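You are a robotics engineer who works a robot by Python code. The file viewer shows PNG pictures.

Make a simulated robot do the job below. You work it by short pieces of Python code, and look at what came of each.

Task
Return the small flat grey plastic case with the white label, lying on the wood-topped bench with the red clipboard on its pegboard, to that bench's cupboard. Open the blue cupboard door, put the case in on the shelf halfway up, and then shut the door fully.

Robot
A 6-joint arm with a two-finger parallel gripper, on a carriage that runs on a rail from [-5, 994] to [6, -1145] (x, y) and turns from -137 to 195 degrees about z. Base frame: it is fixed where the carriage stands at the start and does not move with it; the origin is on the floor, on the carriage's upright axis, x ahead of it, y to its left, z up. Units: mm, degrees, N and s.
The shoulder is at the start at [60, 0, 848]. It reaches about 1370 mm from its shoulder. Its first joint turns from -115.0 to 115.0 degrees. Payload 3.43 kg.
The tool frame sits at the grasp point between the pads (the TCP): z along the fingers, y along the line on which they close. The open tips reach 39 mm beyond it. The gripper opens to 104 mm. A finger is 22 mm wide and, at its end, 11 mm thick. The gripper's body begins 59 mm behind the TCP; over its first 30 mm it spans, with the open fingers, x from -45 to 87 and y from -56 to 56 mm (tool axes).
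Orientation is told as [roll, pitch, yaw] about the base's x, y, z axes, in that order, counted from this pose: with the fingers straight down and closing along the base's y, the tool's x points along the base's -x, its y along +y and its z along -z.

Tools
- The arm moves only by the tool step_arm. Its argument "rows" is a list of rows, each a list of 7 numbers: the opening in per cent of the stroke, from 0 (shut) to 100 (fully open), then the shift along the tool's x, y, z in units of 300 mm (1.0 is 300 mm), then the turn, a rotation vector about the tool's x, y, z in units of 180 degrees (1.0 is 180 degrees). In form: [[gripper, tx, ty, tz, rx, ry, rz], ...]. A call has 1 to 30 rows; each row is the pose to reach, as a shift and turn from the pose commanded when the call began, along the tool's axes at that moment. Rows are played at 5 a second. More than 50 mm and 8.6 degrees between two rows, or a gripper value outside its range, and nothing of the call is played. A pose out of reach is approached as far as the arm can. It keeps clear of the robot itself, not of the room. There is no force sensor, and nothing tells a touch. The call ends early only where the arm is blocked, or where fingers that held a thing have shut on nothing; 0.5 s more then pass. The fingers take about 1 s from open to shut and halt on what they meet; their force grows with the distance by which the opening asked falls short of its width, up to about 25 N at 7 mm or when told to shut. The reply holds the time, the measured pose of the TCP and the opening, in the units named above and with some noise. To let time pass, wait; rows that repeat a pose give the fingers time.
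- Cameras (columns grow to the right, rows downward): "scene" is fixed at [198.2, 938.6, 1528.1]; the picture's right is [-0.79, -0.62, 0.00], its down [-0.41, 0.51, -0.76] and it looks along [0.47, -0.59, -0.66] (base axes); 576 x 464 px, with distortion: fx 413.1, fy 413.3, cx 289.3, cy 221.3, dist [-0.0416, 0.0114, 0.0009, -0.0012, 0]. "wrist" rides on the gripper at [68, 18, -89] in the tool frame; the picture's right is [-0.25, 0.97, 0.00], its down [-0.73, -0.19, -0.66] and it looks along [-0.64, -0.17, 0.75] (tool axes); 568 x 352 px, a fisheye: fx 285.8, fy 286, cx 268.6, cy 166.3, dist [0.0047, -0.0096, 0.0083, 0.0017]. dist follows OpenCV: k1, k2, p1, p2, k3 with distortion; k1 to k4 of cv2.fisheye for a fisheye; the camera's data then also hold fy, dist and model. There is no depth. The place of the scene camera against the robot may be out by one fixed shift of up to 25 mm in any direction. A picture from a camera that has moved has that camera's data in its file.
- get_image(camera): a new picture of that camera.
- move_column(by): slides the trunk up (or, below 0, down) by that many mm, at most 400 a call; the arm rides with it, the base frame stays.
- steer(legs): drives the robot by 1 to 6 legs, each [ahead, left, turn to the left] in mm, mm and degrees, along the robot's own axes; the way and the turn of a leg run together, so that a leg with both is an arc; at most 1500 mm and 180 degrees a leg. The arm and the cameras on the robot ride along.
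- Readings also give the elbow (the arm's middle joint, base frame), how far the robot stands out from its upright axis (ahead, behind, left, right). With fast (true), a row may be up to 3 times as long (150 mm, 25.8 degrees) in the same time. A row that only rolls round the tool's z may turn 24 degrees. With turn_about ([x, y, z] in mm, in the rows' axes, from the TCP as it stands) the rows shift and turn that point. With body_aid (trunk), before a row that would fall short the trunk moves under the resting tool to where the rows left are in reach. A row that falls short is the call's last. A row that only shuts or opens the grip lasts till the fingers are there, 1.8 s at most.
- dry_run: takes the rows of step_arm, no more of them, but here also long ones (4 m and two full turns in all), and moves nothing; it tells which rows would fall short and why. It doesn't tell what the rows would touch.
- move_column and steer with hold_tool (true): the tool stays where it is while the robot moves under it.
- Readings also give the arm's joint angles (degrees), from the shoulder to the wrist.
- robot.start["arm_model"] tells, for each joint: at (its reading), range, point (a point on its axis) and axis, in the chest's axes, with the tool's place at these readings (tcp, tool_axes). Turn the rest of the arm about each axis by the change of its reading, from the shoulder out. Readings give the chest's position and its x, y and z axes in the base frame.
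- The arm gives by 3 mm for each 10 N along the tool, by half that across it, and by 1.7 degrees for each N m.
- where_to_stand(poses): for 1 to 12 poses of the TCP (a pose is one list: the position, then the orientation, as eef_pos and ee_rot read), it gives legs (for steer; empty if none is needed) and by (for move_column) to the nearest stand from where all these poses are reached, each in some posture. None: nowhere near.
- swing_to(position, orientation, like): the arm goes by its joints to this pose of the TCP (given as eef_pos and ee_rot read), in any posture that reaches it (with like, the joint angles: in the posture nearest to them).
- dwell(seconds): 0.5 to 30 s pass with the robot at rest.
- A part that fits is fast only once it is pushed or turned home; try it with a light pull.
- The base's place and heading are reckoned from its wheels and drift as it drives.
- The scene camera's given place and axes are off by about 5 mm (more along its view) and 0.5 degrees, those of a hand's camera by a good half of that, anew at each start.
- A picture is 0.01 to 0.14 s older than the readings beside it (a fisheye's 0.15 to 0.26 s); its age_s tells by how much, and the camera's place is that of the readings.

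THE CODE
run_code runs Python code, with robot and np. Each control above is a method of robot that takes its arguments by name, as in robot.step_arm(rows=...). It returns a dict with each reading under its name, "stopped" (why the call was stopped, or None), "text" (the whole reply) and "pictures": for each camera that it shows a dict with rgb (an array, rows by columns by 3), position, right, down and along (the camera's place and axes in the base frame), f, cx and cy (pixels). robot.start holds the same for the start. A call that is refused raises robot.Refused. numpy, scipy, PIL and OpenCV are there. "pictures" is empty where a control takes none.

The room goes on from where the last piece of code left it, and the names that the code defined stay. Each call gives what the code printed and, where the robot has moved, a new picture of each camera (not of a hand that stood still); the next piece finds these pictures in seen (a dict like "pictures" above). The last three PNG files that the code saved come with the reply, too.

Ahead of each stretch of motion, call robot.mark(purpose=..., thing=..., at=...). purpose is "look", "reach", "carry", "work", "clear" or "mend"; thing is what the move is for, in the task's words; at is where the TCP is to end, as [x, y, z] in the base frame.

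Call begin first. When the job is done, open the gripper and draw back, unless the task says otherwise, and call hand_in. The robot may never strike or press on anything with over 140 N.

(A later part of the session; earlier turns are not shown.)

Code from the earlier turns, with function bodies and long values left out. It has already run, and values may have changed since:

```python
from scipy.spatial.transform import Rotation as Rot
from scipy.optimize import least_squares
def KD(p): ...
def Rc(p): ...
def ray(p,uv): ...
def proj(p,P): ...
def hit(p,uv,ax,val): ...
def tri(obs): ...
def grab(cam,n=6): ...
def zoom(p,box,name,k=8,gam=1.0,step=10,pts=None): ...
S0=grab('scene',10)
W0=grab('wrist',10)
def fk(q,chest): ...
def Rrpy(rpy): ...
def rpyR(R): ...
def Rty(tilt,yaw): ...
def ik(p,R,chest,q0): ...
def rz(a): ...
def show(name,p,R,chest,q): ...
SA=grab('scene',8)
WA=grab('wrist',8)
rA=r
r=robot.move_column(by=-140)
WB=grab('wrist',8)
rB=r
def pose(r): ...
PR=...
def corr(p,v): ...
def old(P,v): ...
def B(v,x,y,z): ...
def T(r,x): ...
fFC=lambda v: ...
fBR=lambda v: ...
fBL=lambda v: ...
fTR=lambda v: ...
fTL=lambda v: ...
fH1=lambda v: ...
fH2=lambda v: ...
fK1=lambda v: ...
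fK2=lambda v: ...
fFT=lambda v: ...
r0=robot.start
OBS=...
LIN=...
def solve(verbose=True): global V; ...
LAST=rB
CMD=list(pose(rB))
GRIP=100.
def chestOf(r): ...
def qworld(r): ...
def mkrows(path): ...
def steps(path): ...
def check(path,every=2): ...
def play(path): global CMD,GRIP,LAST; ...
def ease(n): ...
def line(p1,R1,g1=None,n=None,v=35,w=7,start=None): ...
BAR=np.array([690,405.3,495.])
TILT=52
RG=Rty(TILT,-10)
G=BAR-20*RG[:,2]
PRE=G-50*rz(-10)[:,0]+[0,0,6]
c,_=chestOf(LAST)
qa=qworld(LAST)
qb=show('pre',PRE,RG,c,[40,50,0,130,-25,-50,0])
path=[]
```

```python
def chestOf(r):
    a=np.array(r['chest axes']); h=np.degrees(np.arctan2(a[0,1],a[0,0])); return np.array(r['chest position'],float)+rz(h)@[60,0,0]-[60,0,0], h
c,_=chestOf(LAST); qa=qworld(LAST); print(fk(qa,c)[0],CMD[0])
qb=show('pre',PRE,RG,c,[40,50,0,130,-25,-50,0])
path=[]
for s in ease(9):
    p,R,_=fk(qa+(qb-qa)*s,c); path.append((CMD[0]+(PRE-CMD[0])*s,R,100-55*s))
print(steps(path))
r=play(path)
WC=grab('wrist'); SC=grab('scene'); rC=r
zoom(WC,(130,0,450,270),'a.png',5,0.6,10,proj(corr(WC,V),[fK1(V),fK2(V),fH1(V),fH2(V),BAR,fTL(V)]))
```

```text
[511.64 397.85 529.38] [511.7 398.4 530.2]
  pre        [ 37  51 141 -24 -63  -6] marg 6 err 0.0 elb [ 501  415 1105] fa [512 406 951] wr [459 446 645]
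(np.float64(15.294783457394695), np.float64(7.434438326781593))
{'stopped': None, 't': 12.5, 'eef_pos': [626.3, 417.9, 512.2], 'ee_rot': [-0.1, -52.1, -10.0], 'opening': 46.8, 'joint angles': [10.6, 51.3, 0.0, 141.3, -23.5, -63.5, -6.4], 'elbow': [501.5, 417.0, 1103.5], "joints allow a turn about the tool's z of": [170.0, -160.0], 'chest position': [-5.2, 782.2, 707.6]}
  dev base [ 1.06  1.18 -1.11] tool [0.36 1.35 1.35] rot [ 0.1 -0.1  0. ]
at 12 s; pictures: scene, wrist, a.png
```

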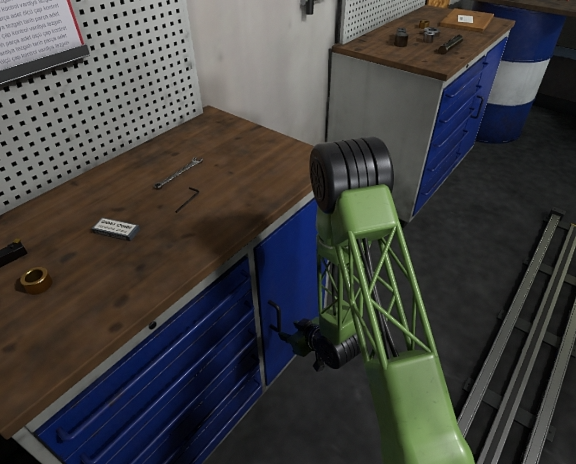

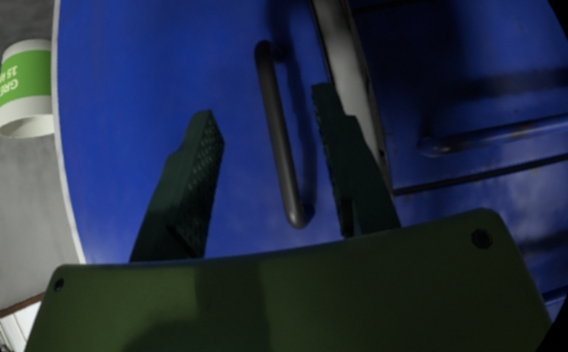

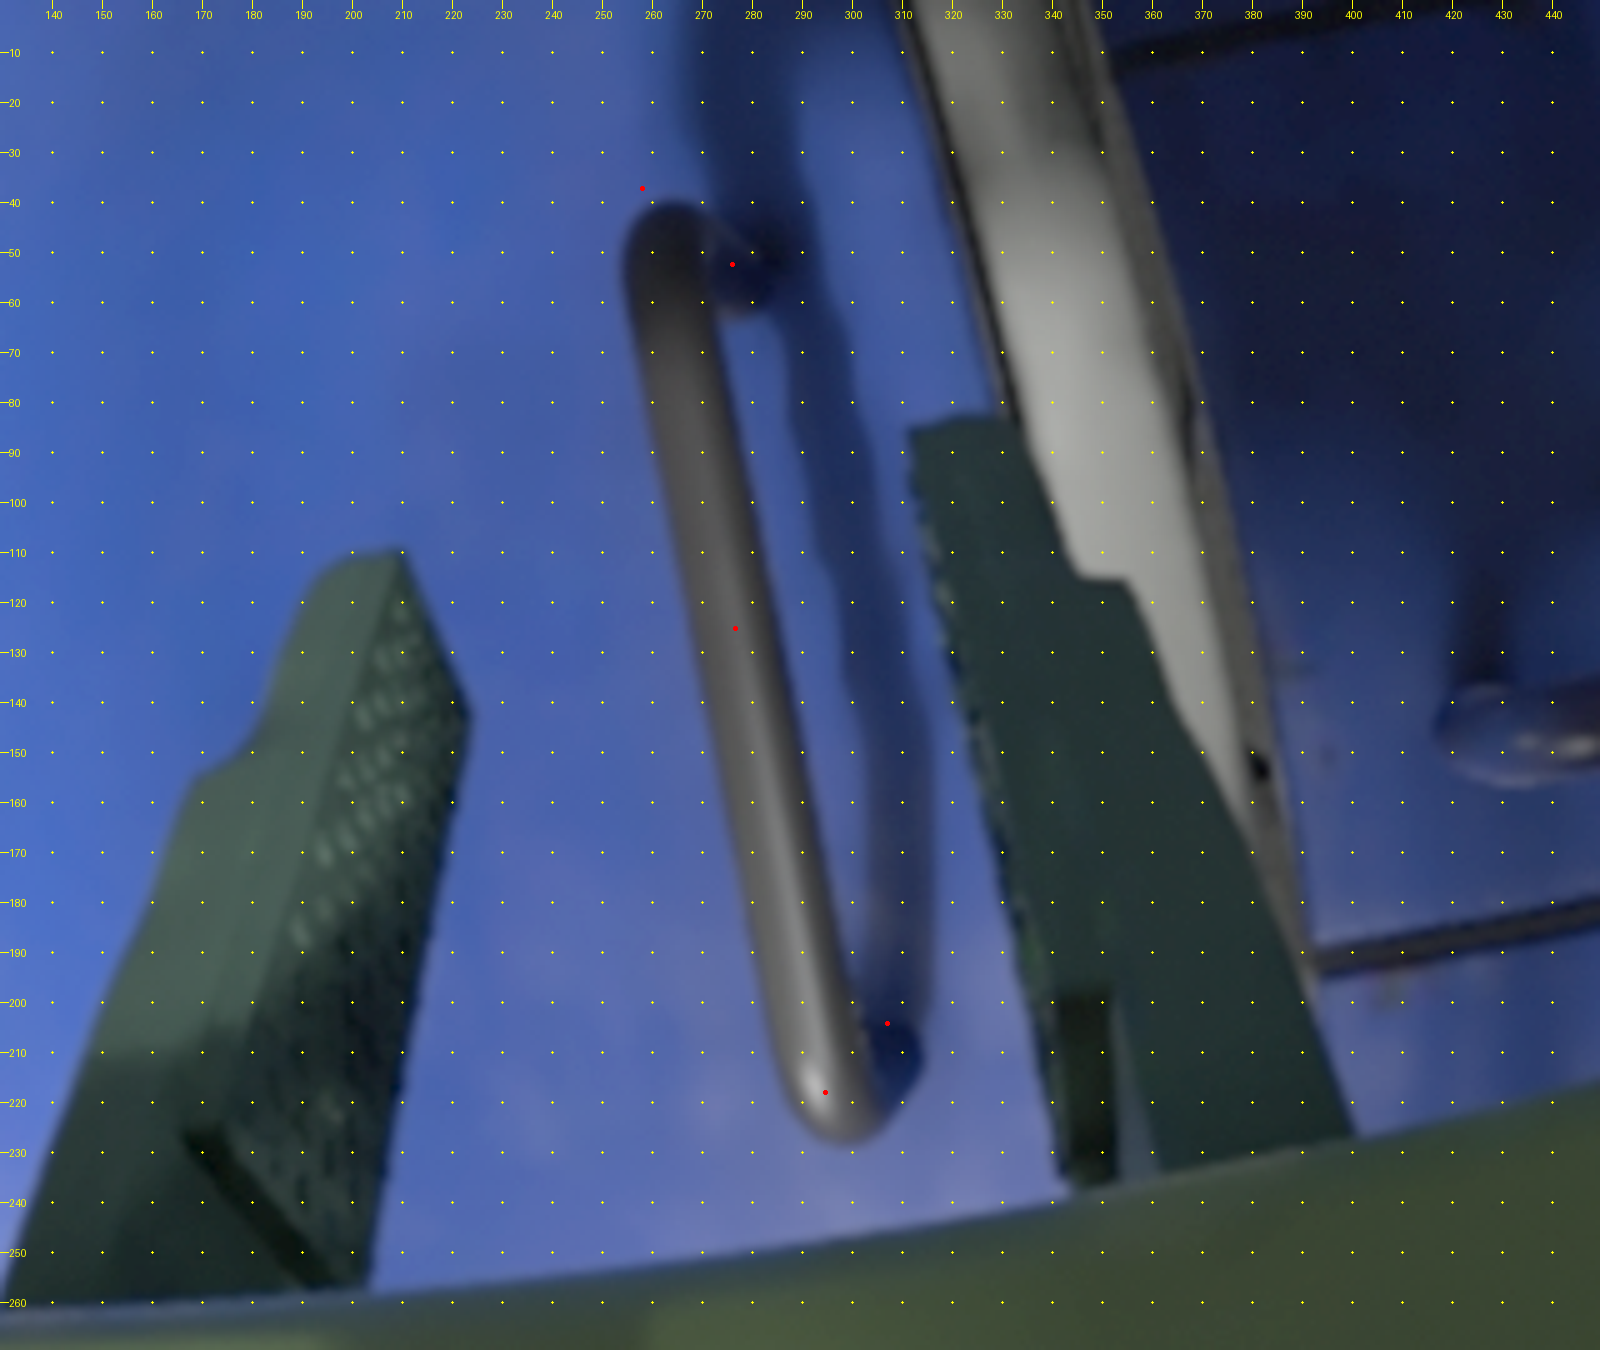

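```python
OBS+=[(WC,(277.3,56),fH1,1.5),(WC,(307,210),fH2,1.5)]
LIN+=[(WC,(267.2,80),fK1,fK2,.8),(WC,(288.7,180),fK1,fK2,.8),(WC,(312,15),fBL,fTL,1),(WC,(327.5,75),fBL,fTL,1)]
solve(); print(fK1(V),fK2(V))
CMD=list(pose(LAST))
BAR=(fK1(V)+fK2(V))/2; G=BAR-20*RG[:,2]; print(BAR,G)
robot.mark(purpose="reach",thing="blue cupboard door's handle",at=G.tolist())
path=line(G,RG,40,n=4)+[(G,RG,0)]
r=play(path)
WD=grab('wrist'); rD=r
zoom(WD,(130,0,450,270),'a.png',4,0.6,10,proj(corr(WD,V),[fK1(V),fK2(V),fH1(V),fH2(V),BAR,fTL(V)]))
```

```text
sx=9.5±4.1, sy=11.1±4.9, sz=-13.3±6.3, sa=-0.2±0.2, sb=-0.4±0.2, sc=0.1±0.2, wx=1.6±0.5, wy=0.0±0.6, wz=0.8±1.0, wa=0.1±0.2, wb=-0.1±0.1, wc=-0.3±0.1, ox=0.3±1.5, oy=6.6±3.8, oa=-0.3±0.2, X0=728.0±1.9, Y0=94.4±2.3, psi=0.6±0.2, dw=345.9±2.2, zb=107.1±3.8, zt=795.8±2.8, hy=312.3±2.0, h1=439.0±1.3, h2=557.3±1.2, hs=37.1±1.4, fy=-23.3±1.0, fz=72.8±4.4, fx=0.9±1.3, top=876.7±13.6, ox2=-8.7±10.6, oy2=-29.2±18.7, th=27.2±2.1, dep=546.5±22.7, pw=10.4±0.4, len=935.7±5.9
[ 0.5  0.7  0.1  0.2 -0.1 -0.4  1.   0.8 -0.2  0.1 -1.1  0.1 -1.1 -0.6
 -0.   0.5  0.5 -0.6  1.  -0.6 -0.5 -0.4  1.1 -0.9  0.8  0.1  0.4 -0.2
 -0.6 -0.4 -0.4  0.7 -1.4 -0.4 -0.   0.5  0.6 -0.8 -0.4  0.3 -0.3  0.7
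 -0.1 -0.2 -0.3  0.3 -0.1 -0.1  0.6 -0.4 -0.1  0.7 -0.2 -0.3 -0.6  0.2
  0.   0.4 -0.3  0.3 -0.1 -0.2  0.7 -0.6 -0.  -0.3 -1.1 -0.3  1.7  0.5
 -0.  -1.1  0.9 -0.6  0.6 -0.3  0.6 -1.1 -0.3 -0.1]
[687.73 406.32 439.  ] [687.73 406.32 557.29]
[687.73 406.32 498.15] [672.21 409.05 510.46]
{'stopped': None, 't': 14.4, 'eef_pos': [673.1, 409.1, 510.0], 'ee_rot': [0.3, -51.8, -10.1], 'opening': 12.1, 'joint angles': [8.5, 51.1, 0.0, 135.7, -23.3, -58.0, -3.2], 'elbow': [511.8, 436.3, 1104.8], "joints allow a turn about the tool's z of": [170.0, -170.0], 'chest position': [-5.3, 782.3, 707.6]}
  dev base [ 0.89  0.05 -0.46] tool [-0.17  0.2   0.97] rot [-0.22  0.2   0.06]
at 14 s; pictures: scene, wrist, a.png
```

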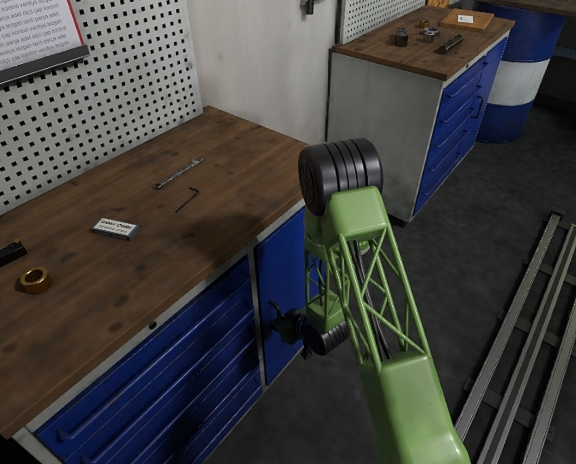

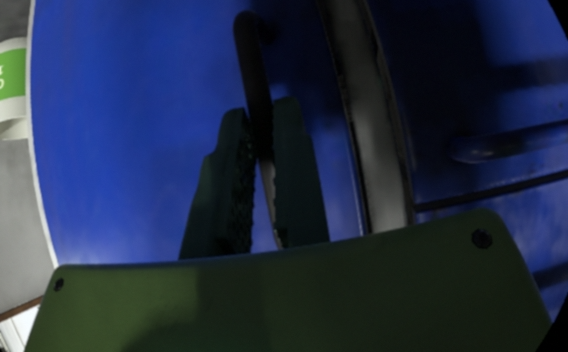

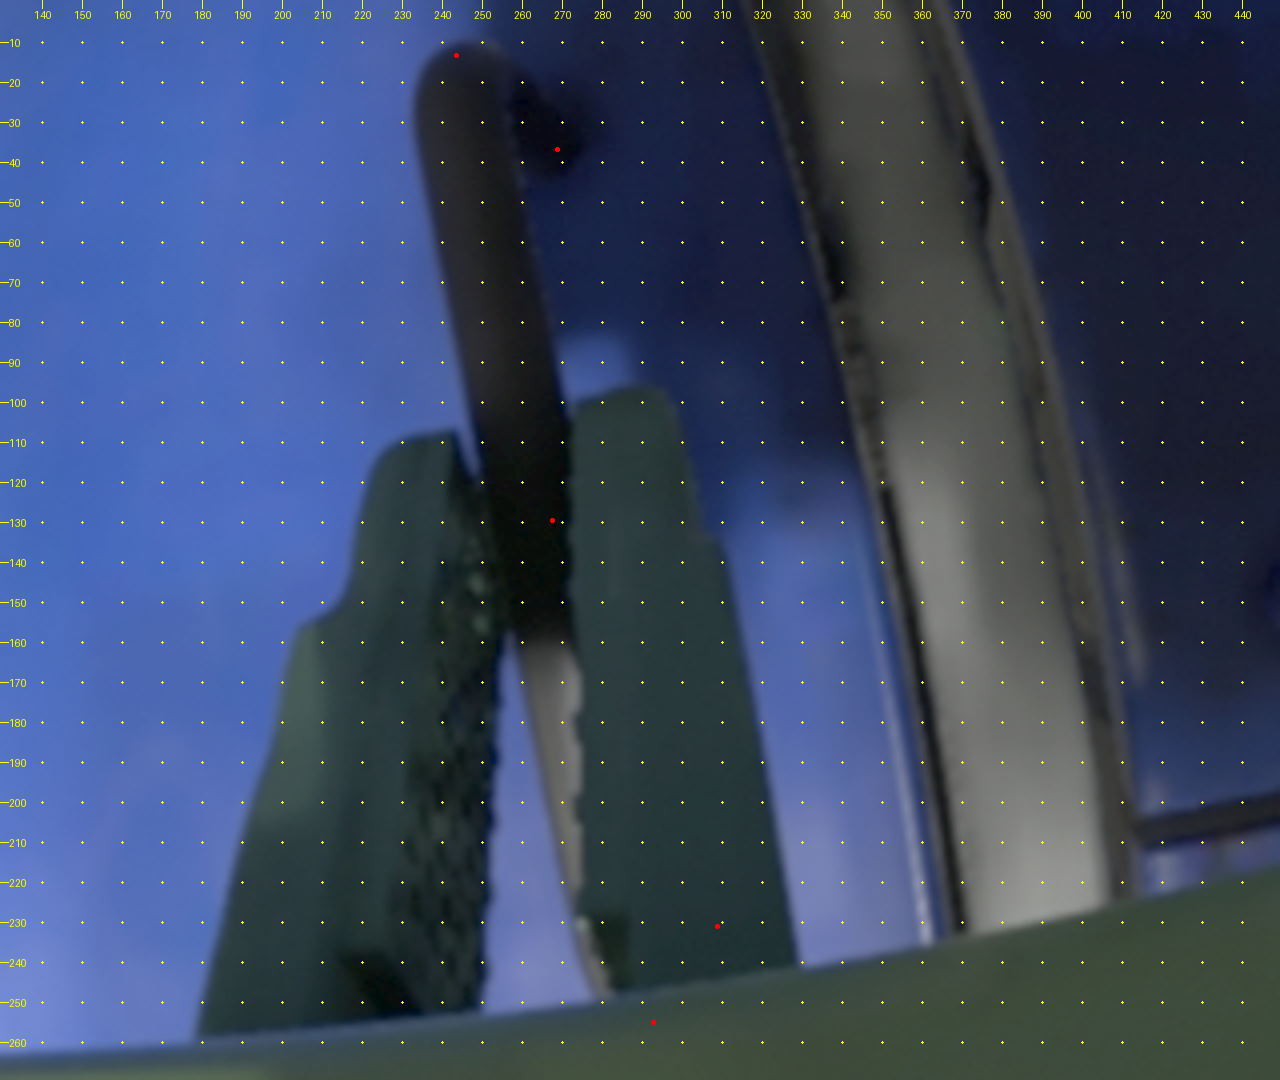

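```python
HG=np.array([730.,96,0])
def doorpose(th,g=0,H=None):
    H=HG if H is None else H
    R=Rty(TILT,-10+th*0.83); b=H+rz(th)@(BAR-H); return (b-20*R[:,2],R,g)
robot.mark(purpose="work",thing="blue cupboard door",at=doorpose(85)[0].tolist())
check([doorpose(t) for t in np.linspace(5,85,17)],2)
r=play([doorpose(t) for t in [1,3,6.5,11,16,21,26,31,35,38]])
WE=grab('wrist'); rE=r
```

```text
rows 17 max step (np.float64(27.939591141014333), np.float64(4.1500000000000155))
  [645 403 510] [ 38  51 137 -29 -59  -5] marg 10 err 0.0 elb [ 495  407 1104] fa [514 392 952] wr [477 420 643]
  [593 384 510] [ 45  51 139 -43 -59  -9] marg 8 err 0.0 elb [ 448  353 1104] fa [462 339 951] wr [424 377 643]
  [545 356 510] [ 52  51 138 -58 -56  -9] marg 9 err 0.0 elb [ 393  306 1104] fa [408 287 952] wr [379 325 643]
  [502 321 510] [ 59  51 134 -74 -53  -6] marg 13 err 0.0 elb [ 340  270 1105] fa [357 242 954] wr [343 266 643]
  [467 278 510] [ 64  51 128 -92 -52   0] marg 19 err 0.0 elb [ 296  244 1102] fa [316 202 955] wr [317 201 643]
  [439 230 510] [  68   52  121 -108  -54    8] marg 26 err 0.0 elb [ 264  224 1094] fa [288 165 953] wr [301 132 643]
  [420 178 510] [  70   54  112 -123  -59   15] marg 35 err 0.0 elb [ 246  206 1078] fa [273 131 946] wr [298  61 643]
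  [410 123 510] [  71   56  103 -134  -65   19] marg 30 err 0.0 elb [ 239  188 1054] fa [270  97 934] wr [306 -11 643]
  [409  67 510] [  72   59   92 -143  -74   22] marg 21 err 0.0 elb [ 243  171 1022] fa [278  65 916] wr [326 -80 643]
would fall short: row 2, 3, 4, 5, 6, 7, 8, 9, 10, 11, 12, 13, 14, 15, 16, 17 (row 2: the arm would meet the robot's body; short by 29.0 mm and 4.0 degrees; no clear posture reaches the last pose from here; with body_aid the robot looks for a place from which the rows are in reach)
{'stopped': None, 't': 15.3, 'eef_pos': [646.7, 403.0, 509.5], 'ee_rot': [0.0, -51.9, -5.7], 'opening': 12.1, 'joint angles': [11.6, 51.2, 0.0, 137.3, -29.5, -59.2, -5.3], 'elbow': [495.3, 406.2, 1102.9], 'out of reach, approached as far as the arm can': "row 3 (row 3: the arm would meet the robot's body; short by 10.0 mm and 1.0 degrees)", "joints allow a turn about the tool's z of": [170.0, -160.0], 'chest position': [-5.2, 782.2, 707.6]}
  dev base [155.72  94.27  -0.96] tool [-109.73   30.52  142.  ] rot [21.45  0.1  16.79]
at 15 s; pictures: scene, wrist
```

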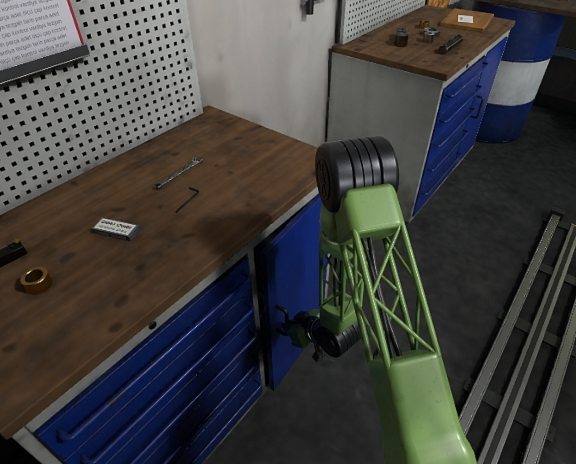

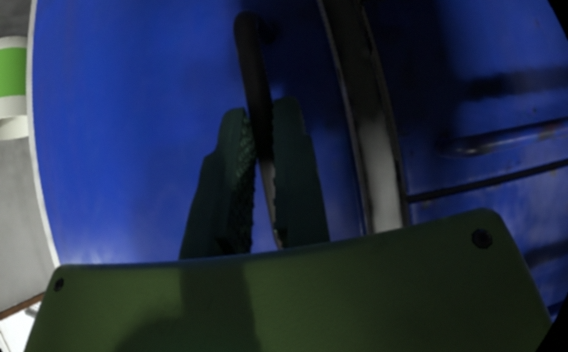

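```python
CMD=list(pose(LAST))
c,hd=chestOf(LAST); q=qworld(LAST); print(LAST['text'])
def dry(path,**k): return robot.dry_run(rows=mkrows(path),**k)['text']
for j,ds in[(0,1),(0,-1),(1,1),(1,-1),(3,1),(3,-1),(4,1),(4,-1),(5,1),(5,-1)]:
    path=[]
    for d in[1,2,3,5,8,12,20,30,45,60]:
        qq=q.copy(); qq[j]+=ds*d; p,R,_=fk(qq,c); path.append((p,R,0))
    print(j,ds,dry(path))
```

```text
t: 15.3
eef_pos: [646.7, 403.0, 509.5]
ee_rot: [0.0, -51.9, -5.7]
opening: 12.1
joint angles: [11.6, 51.2, 0.0, 137.3, -29.5, -59.2, -5.3]
elbow: [495.3, 406.2, 1102.9]
out of reach, approached as far as the arm can: row 3 (row 3: the arm would meet the robot's body; short by 10.0 mm and 1.0 degrees)
joints allow a turn about the tool's z of: [170.0, -160.0]
trunk travel left (down, up): [-323.0, 667.0]
robot x, y, heading: [-3.0, 782.8, -26.7]
stands out: [1093.0, 319.0, 455.0, 1988.0]
chest position: [-5.2, 782.2, 707.6]
chest axes: [[0.8951, -0.4458, 0.0], [0.4458, 0.8951, -0.0001], [0.0, 0.0, 1.0]]
0 1 would fall short: row 1, 2, 3, 4, 5, 6, 7, 8, 9, 10 (row 1: the arm would meet the robot's body; short by 12.0 mm and 1.0 degrees; the last pose is in reach with the trunk moved by 250.0 mm; with body_aid the robot looks for a place from which the rows are in reach)
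0 -1 would fall short: row 8, 9, 10 (row 8: the arm would meet the robot's body; short by 79.0 mm and 6.0 degrees; no clear posture reaches the last pose from here; with body_aid the robot looks for a place from which the rows are in reach)
1 1 would fall short: row 1, 2, 3, 4, 7, 8, 9, 10 (row 1: the arm would meet the robot's body; short by 5.0 mm and 0.0 degrees; no clear posture reaches the last pose from here; it does with the tool turned by [-13.0, 24.0, 11.0] degrees about the base axes; with body_aid the robot looks for a place from which the rows are in reach)
1 -1 would fall short: row 1, 2, 3, 4, 7, 8, 9, 10 (row 1: the arm would meet the robot's body; short by 5.0 mm and 0.0 degrees; no clear posture reaches the last pose from here; it does with the tool turned by [-2.0, -14.0, -4.0] degrees about the base axes; with body_aid the robot looks for a place from which the rows are in reach)
3 1 would fall short: row 1, 2, 3, 6, 7, 8, 9, 10 (row 1: the arm would meet the robot's body; short by 6.0 mm and 0.0 degrees; no clear posture reaches the last pose from here; with body_aid the robot looks for a place from which the rows are in reach)
3 -1 would fall short: row 1, 2, 3, 4, 7, 8, 9, 10 (row 1: the arm would meet the robot's body; short by 5.0 mm and 1.0 degrees; the last pose is in reach with the trunk moved by 200.0 mm; with body_aid the robot looks for a place from which the rows are in reach)
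4 1 would fall short: row 2, 3, 4, 5, 6, 7, 8, 9, 10 (row 2: the arm would meet the robot's body; short by 5.0 mm and 1.0 degrees; the last pose is in reach with the trunk moved by 200.0 mm; with body_aid the robot looks for a place from which the rows are in reach)
4 -1 would fall short: row 2, 3, 4, 5, 6, 7, 8, 9, 10 (row 2: the arm would meet the robot's body; short by 4.0 mm and 1.0 degrees; the last pose is in reach with the trunk moved by 200.0 mm; with body_aid the robot looks for a place from which the rows are in reach)
5 1 would fall short: row 2, 3, 4, 8, 9, 10 (row 2: the arm would meet the robot's body; short by 5.0 mm and 1.0 degrees; the last pose is in reach with the trunk moved by 50.0 mm; with body_aid the robot looks for a place from which the rows are in reach)
5 -1 would fall short: row 2, 3, 4, 8, 9, 10 (row 2: the arm would meet the robot's body; short by 5.0 mm and 1.0 degrees; no clear posture reaches the last pose from here; it does with the tool turned by [6.0, 10.0, -10.0] degrees about the base axes; with body_aid the robot looks for a place from which the rows are in reach)
at 15 s; pictures: scene, wrist
```

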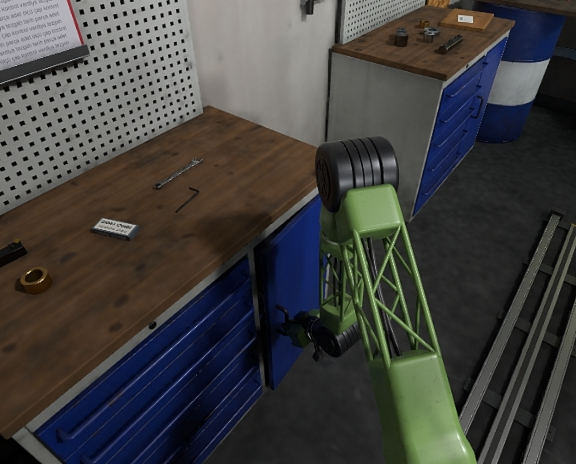

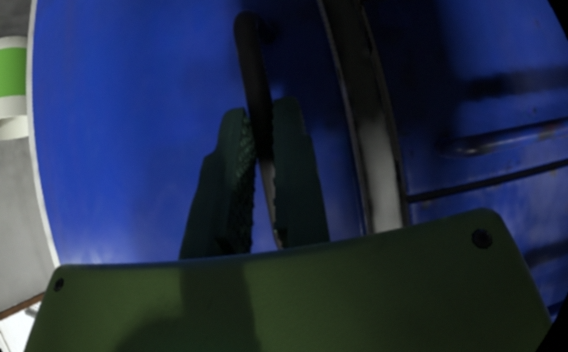

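```python
for th in(10,20,30,45,60,75,85):
    print(th,dry([doorpose(th)])[25:200])
for n,p,R in[('case',[925,645,912],Rty(47,22)),('precase',[880,630,1000],Rty(47,22)),('up',[400,20,900],Rty(40,50)),('mid',[600,300,1000],Rty(45,30)),('shelf',[830,280,490],Rty(47,-10)),('shelf2',[850,300,490],Rty(47,-20)),('preshelf',[620,340,540],Rty(47,-20))]:
    print(n,dry([(np.array(p,float),R,0)])[:220])
P=lambda x:list(map(float,x[0]))+list(map(float,rpyR(x[1])))
print(robot.where_to_stand(poses=[P(doorpose(t)) for t in(0,10,20,30,45,60,75,85)])['text'])
for cz in(960,1010):
    chest=c.copy();chest[2]=cz; qq=q.copy();print(cz)
    for th in(0,15,30,45,65,85):
        p,R,_=doorpose(th); qq=show(f'door{th}',p,R,chest,qq)
    qq=show('up',[400,20,900],Rty(45,50),chest,qq)
    qq=show('mid',[600,300,1000],Rty(45,30),chest,qq)
    qq=show('case',[925,645,912],Rty(47,22),chest,qq)
    show('shelf',[830,280,490],Rty(47,-10),chest,[30,50,0,100,-30,-20,0])
```

```text
10 row 1: the arm would meet the robot's body; short by 29.0 mm and 4.0 degrees; the last pose is in reach with the trunk moved by 200.0 mm; with body_aid the robot looks for a p
20 row 1: the arm would meet the robot's body; short by 85.0 mm and 12.0 degrees; no clear posture reaches the last pose from here; it does with the tool turned by [-15.0, 20.0, 
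30 row 1: the arm would meet the robot's body; short by 139.0 mm and 21.0 degrees; no clear posture reaches the last pose from here; with body_aid the robot looks for a place fro
45 row 1: the arm would meet the robot's body; short by 219.0 mm and 33.0 degrees; no clear posture reaches the last pose from here; with body_aid the robot looks for a place fro
60 row 1: the arm would meet the robot's body; short by 296.0 mm and 46.0 degrees; no clear posture reaches the last pose from here; with body_aid the robot looks for a place fro
75 row 1: the arm would meet the robot's body; short by 367.0 mm and 58.0 degrees; no clear posture reaches the last pose from here; with body_aid the robot looks for a place fro
85 row 1: the arm would meet the robot's body; short by 411.0 mm and 66.0 degrees; no clear posture reaches the last pose from here; with body_aid the robot looks for a place fro
case would fall short: row 1 (row 1: the arm would meet the robot's body; short by 44.0 mm and 2.0 degrees; the last pose is in reach with the trunk moved by 200.0 mm; with body_aid the robot looks for a place from which the 
precase every row is in reach
up would fall short: row 1 (row 1: the arm would meet the robot's body; short by 600.0 mm and 56.0 degrees; no clear posture reaches the last pose from here; with body_aid the robot looks for a place from which the rows are
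mid would fall short: row 1 (row 1: the arm would meet the robot's body; short by 502.0 mm and 36.0 degrees; no clear posture reaches the last pose from here; with body_aid the robot looks for a place from which the rows are
shelf every row is in reach
shelf2 every row is in reach
preshelf would fall short: row 1 (row 1: the arm would meet the robot's body; short by 74.0 mm and 15.0 degrees; the last pose is in reach with the trunk moved by 200.0 mm; with body_aid the robot looks for a place from which the
legs: None
by: None
960
  door0      [ 35  75 126 -20 -72  -9] marg 21 err 0.0 elb [ 607  368 1088] fa [599 374 934] wr [506 438 643]
  door15     [ 45  76 128 -38 -70 -19] marg 19 err 0.0 elb [ 528  272 1081] fa [515 285 927] wr [424 377 643]
  door30     [ 56  76 126 -58 -61 -23] marg 21 err 0.0 elb [ 430  193 1088] fa [424 201 934] wr [360 296 643]
  door45     [ 64  74 119 -81 -53 -17] marg 28 err 0.0 elb [ 343  146 1101] fa [348 136 947] wr [317 201 643]
  door65     [  70   74  104 -115  -53    2] marg 42 err 0.0 elb [ 277  118 1101] fa [295  70 955] wr [298  61 643]
  door85     [  72   78   83 -140  -66   16] marg 24 err 0.0 elb [ 264  106 1061] fa [294  18 938] wr [326 -80 643]
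  up         [  73   50   90 -142  -73   34] marg 22 err 0.0 elb [ 207  223 1372] fa [ 245   98 1290] wr [ 303  -96 1052]
  mid        [  52   32  118 -111  -49   42] marg 29 err 0.0 elb [ 298  440 1523] fa [ 369  350 1420] wr [ 469  224 1152]
  case       [ 13  42 110 -63 -28  35] marg 37 err 0.0 elb [ 530  644 1443] fa [ 637  619 1335] wr [ 780  586 1058]
  shelf      [ 36  75  99 -28 -42   4] marg 48 err 0.0 elb [ 601  360 1090] fa [651 325 948] wr [676 307 636]
1010
  door0      [ 35  80 122 -20 -73 -10] marg 25 err 0.0 elb [ 613  364 1086] fa [603 371 932] wr [506 438 643]
  door15     [ 45  80 125 -38 -71 -20] marg 22 err 0.0 elb [ 533  267 1078] fa [519 282 925] wr [424 377 643]
  door30     [ 56  80 123 -57 -62 -24] marg 24 err 0.0 elb [ 434  186 1085] fa [427 197 932] wr [360 296 643]
  door45     [ 64  79 116 -80 -53 -18] marg 31 err 0.0 elb [ 347  138 1100] fa [350 131 946] wr [317 201 643]
  door65     [  70   79  101 -115  -52    1] marg 42 err 0.0 elb [ 280  110 1102] fa [296  65 955] wr [298  61 643]
  door85     [  72   82   80 -140  -66   15] marg 24 err 0.0 elb [ 266  101 1064] fa [295  15 939] wr [326 -80 643]
  up         [  73   53   91 -141  -71   32] marg 23 err 0.0 elb [ 213  203 1392] fa [ 249   83 1302] wr [ 303  -96 1052]
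  mid        [  52   35  119 -107  -47   36] marg 28 err 0.0 elb [ 319  413 1546] fa [ 385  330 1434] wr [ 469  224 1152]
  case       [ 13  45 111 -57 -30  27] marg 36 err 0.0 elb [ 559  637 1461] fa [ 658  614 1345] wr [ 780  586 1058]
  shelf      [ 36  79  96 -28 -43   3] marg 51 err 0.0 elb [ 607  356 1091] fa [655 322 948] wr [676 307 636]
at 15 s; pictures: scene, wrist
```

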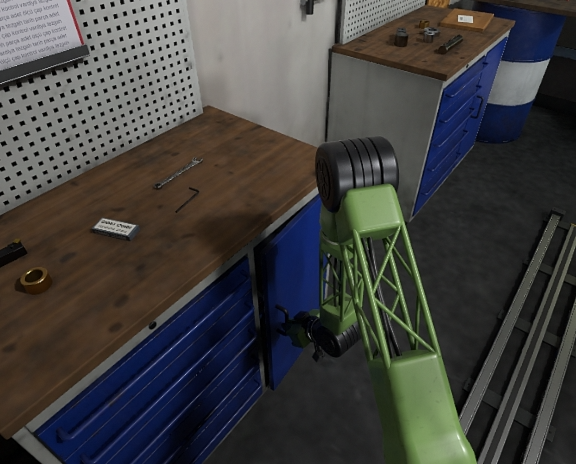

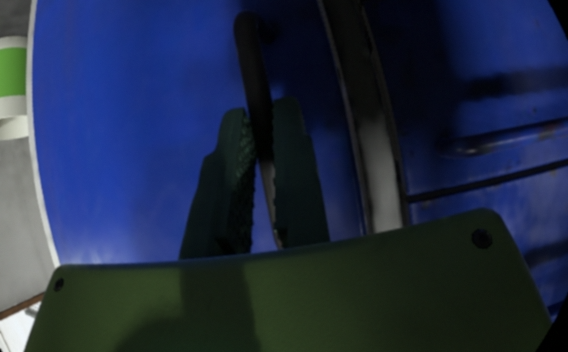

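```python
import re
def brief(t):
    t=t.replace("; with body_aid the robot looks for a place from which the rows are in reach","").replace("would fall short: ","")
    return t[:230]
for base in([0,51,0,110,0,-40,0],[0,20,0,90,0,30,0]):
  print(base)
  for a in(-90,-70,-50,-30,-20,-16,-13,-11,11,13,16,18,20,25,30,40,50,60,70,80,90,100):
    qq=np.array(base,float); qq[0]=a-hd; p,R,_=fk(qq,c)
    print(a,brief(dry([(p,R,0)])))
```

```text
[0, 51, 0, 110, 0, -40, 0]
-90 row 1 (row 1: joint 3 at its end (1 is at the shoulder); short by 1079.0 mm and 62.0 degrees; another posture of the arm reaches the last pose)
-70 row 1 (row 1: joint 3 at its end (1 is at the shoulder); short by 781.0 mm and 39.0 degrees; the last pose is in reach with the trunk moved by 250.0 mm)
-50 row 1 (row 1: the arm would meet the robot's body; short by 534.0 mm and 21.0 degrees; no clear posture reaches the last pose from here)
-30 row 1 (row 1: the arm would meet the robot's body; short by 284.0 mm and 6.0 degrees; no clear posture reaches the last pose from here)
-20 row 1 (row 1: the arm would meet the robot's body; short by 143.0 mm and 3.0 degrees; the last pose is in reach with the trunk moved by 250.0 mm)
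-16 row 1 (row 1: the arm would meet the robot's body; short by 79.0 mm and 2.0 degrees; the last pose is in reach with the trunk moved by 200.0 mm)
-13 row 1 (row 1: the arm would meet the robot's body; short by 23.0 mm and 1.0 degrees; the last pose is in reach with the trunk moved by 200.0 mm)
-11 every row is in reach
11 row 1 (row 1: the arm would meet the robot's body; short by 247.0 mm and 29.0 degrees; another posture of the arm reaches the last pose)
13 row 1 (row 1: the arm would meet the robot's body; short by 282.0 mm and 34.0 degrees; the last pose is in reach with the trunk moved by 200.0 mm)
16 row 1 (row 1: the arm would meet the robot's body; short by 305.0 mm and 37.0 degrees; the last pose is in reach with the trunk moved by 200.0 mm)
18 row 1 (row 1: the arm would meet the robot's body; short by 323.0 mm and 39.0 degrees; the last pose is in reach with the trunk moved by 250.0 mm)
20 row 1 (row 1: the arm would meet the robot's body; short by 340.0 mm and 41.0 degrees; the last pose is in reach with the trunk moved by 250.0 mm)
25 row 1 (row 1: the arm would meet the robot's body; short by 391.0 mm and 47.0 degrees; no clear posture reaches the last pose from here)
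30 row 1 (row 1: the arm would meet the robot's body; short by 446.0 mm and 52.0 degrees; no clear posture reaches the last pose from here)
40 row 1 (row 1: the arm would meet the robot's body; short by 562.0 mm and 61.0 degrees; no clear posture reaches the last pose from here)
50 row 1 (row 1: the arm would meet the robot's body; short by 683.0 mm and 71.0 degrees; no clear posture reaches the last pose from here)
60 row 1 (row 1: the arm would meet the robot's body; short by 802.0 mm and 81.0 degrees; no clear posture reaches the last pose from here)
70 row 1 (row 1: the arm would meet the robot's body; short by 918.0 mm and 91.0 degrees; the last pose is in reach with the trunk moved by 250.0 mm)
80 row 1 (row 1: the arm would meet the robot's body; short by 1029.0 mm and 101.0 degrees; another posture of the arm reaches the last pose)
90 row 1 (row 1: the arm would meet the robot's body; short by 1133.0 mm and 111.0 degrees; another posture of the arm reaches the last pose)
100 row 1 (row 1: the arm would meet the robot's body; short by 1230.0 mm and 121.0 degrees; the last pose is in reach with the trunk moved by 150.0 mm)
[0, 20, 0, 90, 0, 30, 0]
-90 row 1 (row 1: joint 3 at its end (1 is at the shoulder); short by 1136.0 mm and 62.0 degrees; the last pose is in reach with the trunk moved by 250.0 mm)
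-70 row 1 (row 1: joint 3 at its end (1 is at the shoulder); short by 849.0 mm and 39.0 degrees; the last pose is in reach with the trunk moved by 250.0 mm)
-50 row 1 (row 1: the arm would meet the robot's body; short by 613.0 mm and 21.0 degrees; no clear posture reaches the last pose from here)
-30 row 1 (row 1: the arm would meet the robot's body; short by 375.0 mm and 8.0 degrees; no clear posture reaches the last pose from here)
-20 row 1 (row 1: the arm would meet the robot's body; short by 212.0 mm and 3.0 degrees; the last pose is in reach with the trunk moved by 250.0 mm)
-16 row 1 (row 1: the arm would meet the robot's body; short by 120.0 mm and 3.0 degrees; the last pose is in reach with the trunk moved by 200.0 mm)
-13 row 1 (row 1: joint 4 at its end (1 is at the shoulder); short by 98.0 mm and 3.0 degrees; the last pose is in reach with the trunk moved by 200.0 mm)
-11 row 1 (row 1: joint 4 at its end (1 is at the shoulder); short by 96.0 mm and 3.0 degrees; another posture of the arm reaches the last pose)
11 row 1 (row 1: the arm would meet the robot's body; short by 86.0 mm and 6.0 degrees; another posture of the arm reaches the last pose)
13 row 1 (row 1: the arm would meet the robot's body; short by 574.0 mm and 35.0 degrees; the last pose is in reach with the trunk moved by 200.0 mm)
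16 row 1 (row 1: the arm would meet the robot's body; short by 595.0 mm and 39.0 degrees; the last pose is in reach with the trunk moved by 200.0 mm)
18 row 1 (row 1: the arm would meet the robot's body; short by 604.0 mm and 40.0 degrees; the last pose is in reach with the trunk moved by 250.0 mm)
20 row 1 (row 1: the arm would meet the robot's body; short by 615.0 mm and 42.0 degrees; the last pose is in reach with the trunk moved by 250.0 mm)
25 row 1 (row 1: the arm would meet the robot's body; short by 643.0 mm and 48.0 degrees; no clear posture reaches the last pose from here)
30 row 1 (row 1: the arm would meet the robot's body; short by 674.0 mm and 52.0 degrees; no clear posture reaches the last pose from here)
40 row 1 (row 1: the arm would meet the robot's body; short by 750.0 mm and 62.0 degrees; no clear posture reaches the last pose from here)
50 row 1 (row 1: the arm would meet the robot's body; short by 838.0 mm and 71.0 degrees; no clear posture reaches the last pose from here)
60 row 1 (row 1: the arm would meet the robot's body; short by 930.0 mm and 81.0 degrees; no clear posture reaches the last pose from here)
70 row 1 (row 1: the arm would meet the robot's body; short by 1024.0 mm and 91.0 degrees; the last pose is in reach with the trunk moved by 250.0 mm)
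80 row 1 (row 1: the arm would meet the robot's body; short by 1116.0 mm and 101.0 degrees; another posture of the arm reaches the last pose)
90 row 1 (row 1: the arm would meet the robot's body; short by 1206.0 mm and 111.0 degrees; another posture of the arm reaches the last pose)
100 row 1 (row 1: the arm would meet the robot's body; short by 1290.0 mm and 121.0 degrees; another posture of the arm reaches the last pose)
at 15 s; pictures: scene, wrist
```

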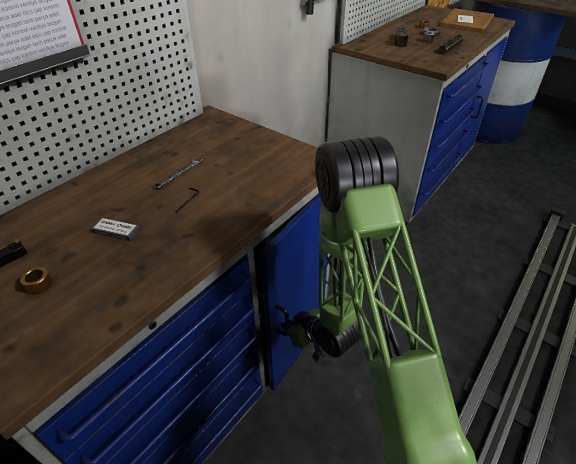

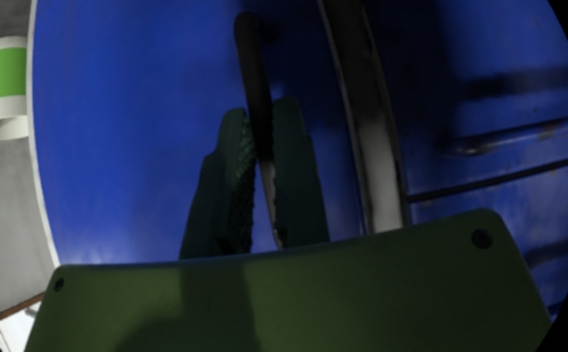

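```python
def wts(ps):
    return robot.where_to_stand(poses=[P(x) for x in ps])['text'].replace('\n',' ')
for dz in(0,100,200,300,400,500,600,700):
    cc=c+[0,0,dz]
    qq=np.array([-hd,10,0,25,0,-20,0.]); a=wts([fk(qq,cc)])
    ps=[fk(np.array([az-hd,30,0,90,0,30,0.]),cc) for az in(-45,-30,-15,0,15,30,45,60)]
    print(dz,a,'|',wts(ps))
for ths in[(5,20),(5,20,30),(5,20,30,45),(5,20,45,60),(5,45,85),(5,30,60,85),(20,45,85),(30,45,85)]:
    print(ths,wts([doorpose(t) for t in ths]))
```

```text
0 legs: [[-14.2, 28.6, 0.0]] by: 300.0 | legs: None by: None
100 legs: [[-14.2, 28.6, 0.0]] by: 400.0 | legs: None by: None
200 legs: [[-14.2, 28.6, 0.0]] by: 500.0 | legs: None by: None
300 legs: [[-14.2, 28.6, 0.0]] by: 600.0 | legs: None by: None
400 legs: [] by: 600.0 | legs: None by: None
500 legs: [] by: 600.0 | legs: None by: None
600 legs: None by: None | legs: None by: None
700 legs: None by: None | legs: None by: None
(5, 20) legs: [[0.0, 0.0, -15.0]] by: 0.0
(5, 20, 30) legs: [[13.5, -26.3, 0.0], [0.0, 0.0, -15.0]] by: 0.0
(5, 20, 30, 45) legs: [[13.5, -26.3, 0.0], [0.0, 0.0, -15.0]] by: 300.0
(5, 20, 45, 60) legs: None by: None
(5, 45, 85) legs: None by: None
(5, 30, 60, 85) legs: None by: None
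(20, 45, 85) legs: [[0.0, 0.0, -30.0]] by: 200.0
(30, 45, 85) legs: [[43.6, -86.1, 0.0], [0.0, 0.0, -30.0]] by: 0.0
at 15 s; pictures: scene, wrist
```

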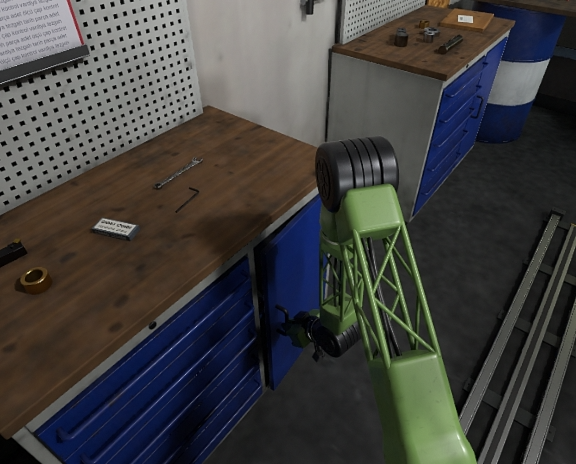

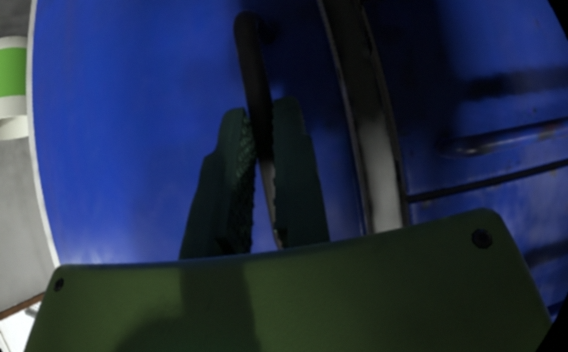

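```python
before=pose(LAST)
r=robot.steer(legs=[[0,0,-19]],hold_tool=True); print(r['text']); LAST=r; CMD=list(pose(r))
print(CMD[0]-before[0])
def doorstate(r):
    p,R=pose(r); b=p+20*R[:,2]; d=b-HG; d0=BAR-HG
    return np.degrees(np.arctan2(d[1],d[0])-np.arctan2(d0[1],d0[0]))%360, np.hypot(*d[:2])-np.hypot(*d0[:2])
print(doorstate(rD),doorstate(rE),doorstate(r))
check([doorpose(t) for t in [7,11,16,21,26,30,33,35,37]],1)
WF=grab('wrist'); rF=r
```

```text
t: 19.4
eef_pos: [642.3, 404.1, 510.4]
ee_rot: [0.1, -51.7, -6.0]
opening: 12.1
joint angles: [-9.5, 51.1, 0.0, 137.6, -27.5, -59.4, -5.0]
elbow: [495.3, 407.2, 1105.5]
trunk travel left (down, up): [-323.0, 667.0]
robot x, y, heading: [-4.4, 782.3, -45.8]
stands out: [1647.0, 411.0, 404.0, 1596.0]
chest position: [-5.2, 782.3, 707.6]
chest axes: [[0.6982, -0.7159, 0.0001], [0.7159, 0.6982, -0.0001], [0.0, 0.0001, 1.0]]
[-4.4  1.1  0.9]
(np.float64(359.84130014092193), np.float64(0.013779079090227242)) (np.float64(4.730532885867583), np.float64(-0.3459366999721283)) (np.float64(5.4791789464364955), np.float64(1.6748349113537415))
rows 9 max step (np.float64(27.76483066249452), np.float64(4.150000000000002))
  [635 400 510] [ 37  51 138 -30 -60  -6] marg 9 err 0.0 elb [ 487  396 1104] fa [505 382 951] wr [466 412 643]
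  [614 393 510] [ 40  51 139 -35 -60  -7] marg 8 err 0.0 elb [ 470  374 1104] fa [486 361 951] wr [445 395 643]
  [588 382 510] [ 44  51 139 -42 -59  -9] marg 8 err 0.0 elb [ 446  347 1103] fa [460 333 950] wr [419 372 643]
  [564 369 510] [ 48  51 139 -49 -58 -10] marg 8 err 0.0 elb [ 420  321 1104] fa [433 306 951] wr [396 347 643]
  [541 353 510] [ 51  51 138 -57 -57 -10] marg 9 err 0.0 elb [ 392  298 1104] fa [406 281 951] wr [375 319 643]
  [523 340 510] [ 54  51 137 -63 -55  -9] marg 10 err 0.0 elb [ 370  282 1105] fa [385 261 952] wr [360 296 643]
  [511 329 510] [ 56  51 136 -68 -54  -8] marg 11 err 0.0 elb [ 354  271 1105] fa [370 247 953] wr [349 278 643]
  [502 321 510] [ 57  51 135 -72 -54  -7] marg 12 err 0.0 elb [ 344  264 1105] fa [361 238 954] wr [343 266 643]
  [495 313 510] [ 58  51 134 -75 -53  -6] marg 13 err 0.0 elb [ 334  258 1105] fa [351 229 954] wr [337 253 643]
would fall short: row 9 (row 9: the arm would meet the robot's body; short by 10.0 mm and 1.0 degrees; the last pose is in reach with the trunk moved by 200.0 mm; with body_aid the robot looks for a place from which the rows are in reach)
at 19 s; pictures: scene, wrist
```

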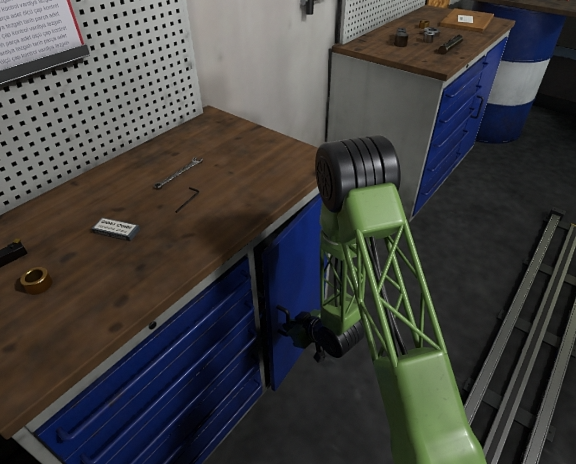

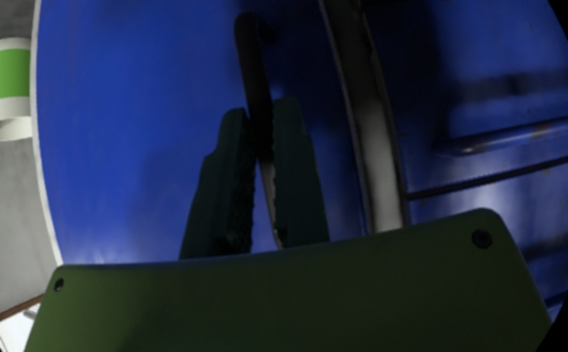

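```python
def go(path):
    t=dry(path)
    if 'every row is in reach' not in t: print('NOT PLAYED',t); return None
    return play(path)
dd=np.array([-0.4,1.6,0]); HG=HG+dd; BAR=BAR+dd
r=go([doorpose(t) for t in [7.5,11.5,16.5,21.5,26.5,30.5,33]])
WG=grab('wrist'); SG=grab('scene'); rG=r; print(doorstate(r))
```

```text
{'stopped': None, 't': 21.2, 'eef_pos': [508.0, 330.3, 510.3], 'ee_rot': [0.2, -51.8, 17.7], 'opening': 12.1, 'joint angles': [10.4, 51.1, 0.0, 135.9, -69.0, -54.1, -8.2], 'elbow': [350.7, 270.5, 1103.9], "joints allow a turn about the tool's z of": [180.0, -160.0], 'chest position': [-5.3, 782.3, 707.7]}
  dev base [-2.1   0.18 -0.16] tool [ 1.33  0.8  -1.44] rot [-0.44  0.2  -0.19]
(np.float64(33.26495043942888), np.float64(1.668442167320734))
at 21 s; pictures: scene, wrist
```

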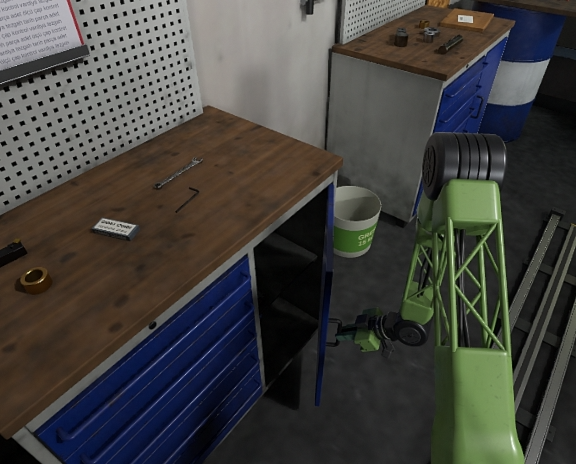

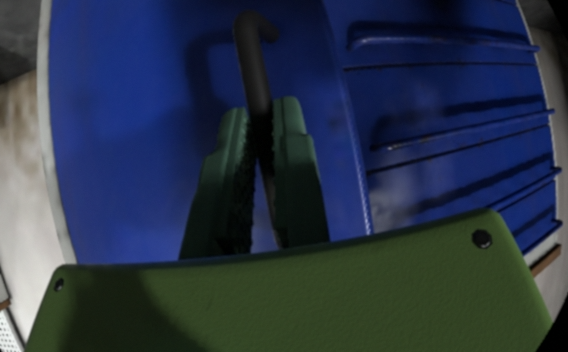

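```python
HG=HG+[-2.7,-1,0]; print(doorstate(LAST))
before=pose(LAST)
r=robot.steer(legs=[[0,0,-15]],hold_tool=True); print(r['text']); LAST=r; CMD=list(pose(r))
print(CMD[0]-before[0],doorstate(r))
th0,dr=doorstate(r)
if abs(dr)<3.5 and 'cut short' not in r:
    ths=th0+(85-th0)*ease(11)
    path=[doorpose(t) for t in ths]
    path=[(p+rz(t+7)@[0,dr,0],R,g) for (p,R,g),t in zip(path,ths)]
    r=go(path)
    if r: print(doorstate(r))
WH=grab('wrist'); SH=grab('scene',12); rH=LAST
zoom(SH,(235,165,440,400),'a.png',6,0.45)
```

```text
(np.float64(33.286322546209135), np.float64(0.023308035448224018))
t: 23.9
eef_pos: [507.2, 330.4, 511.3]
ee_rot: [0.2, -51.8, 17.4]
opening: 12.1
joint angles: [-6.2, 51.1, 0.0, 136.1, -67.1, -54.3, -8.3]
elbow: [350.7, 270.5, 1103.9]
trunk travel left (down, up): [-323.0, 667.0]
robot x, y, heading: [-5.5, 782.7, -61.1]
stands out: [1955.0, 451.0, 396.0, 1162.0]
chest position: [-5.3, 782.4, 707.6]
chest axes: [[0.4883, -0.8727, 0.0002], [0.8727, 0.4883, 0.0], [-0.0001, 0.0001, 1.0]]
[-0.8  0.1  1. ] (np.float64(33.39109681062874), np.float64(0.543804639545101))
{'stopped': None, 't': 26.5, 'eef_pos': [402.0, 68.6, 511.4], 'ee_rot': [-0.3, -52.2, 61.2], 'opening': 12.1, 'joint angles': [9.2, 58.3, 0.0, 94.7, -141.0, -71.8, 21.0], 'elbow': [232.1, 157.7, 1030.8], "joints allow a turn about the tool's z of": [150.0, -190.0], 'chest position': [-5.5, 782.4, 707.8]}
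  dev base [-3.03 -1.97  0.94] tool [ 1.24  1.66 -3.11] rot [-0.21 -0.2  -0.4 ]
(np.float64(85.32064092759902), np.float64(3.6913833927355313))
at 26 s; pictures: scene, wrist, a.png
```

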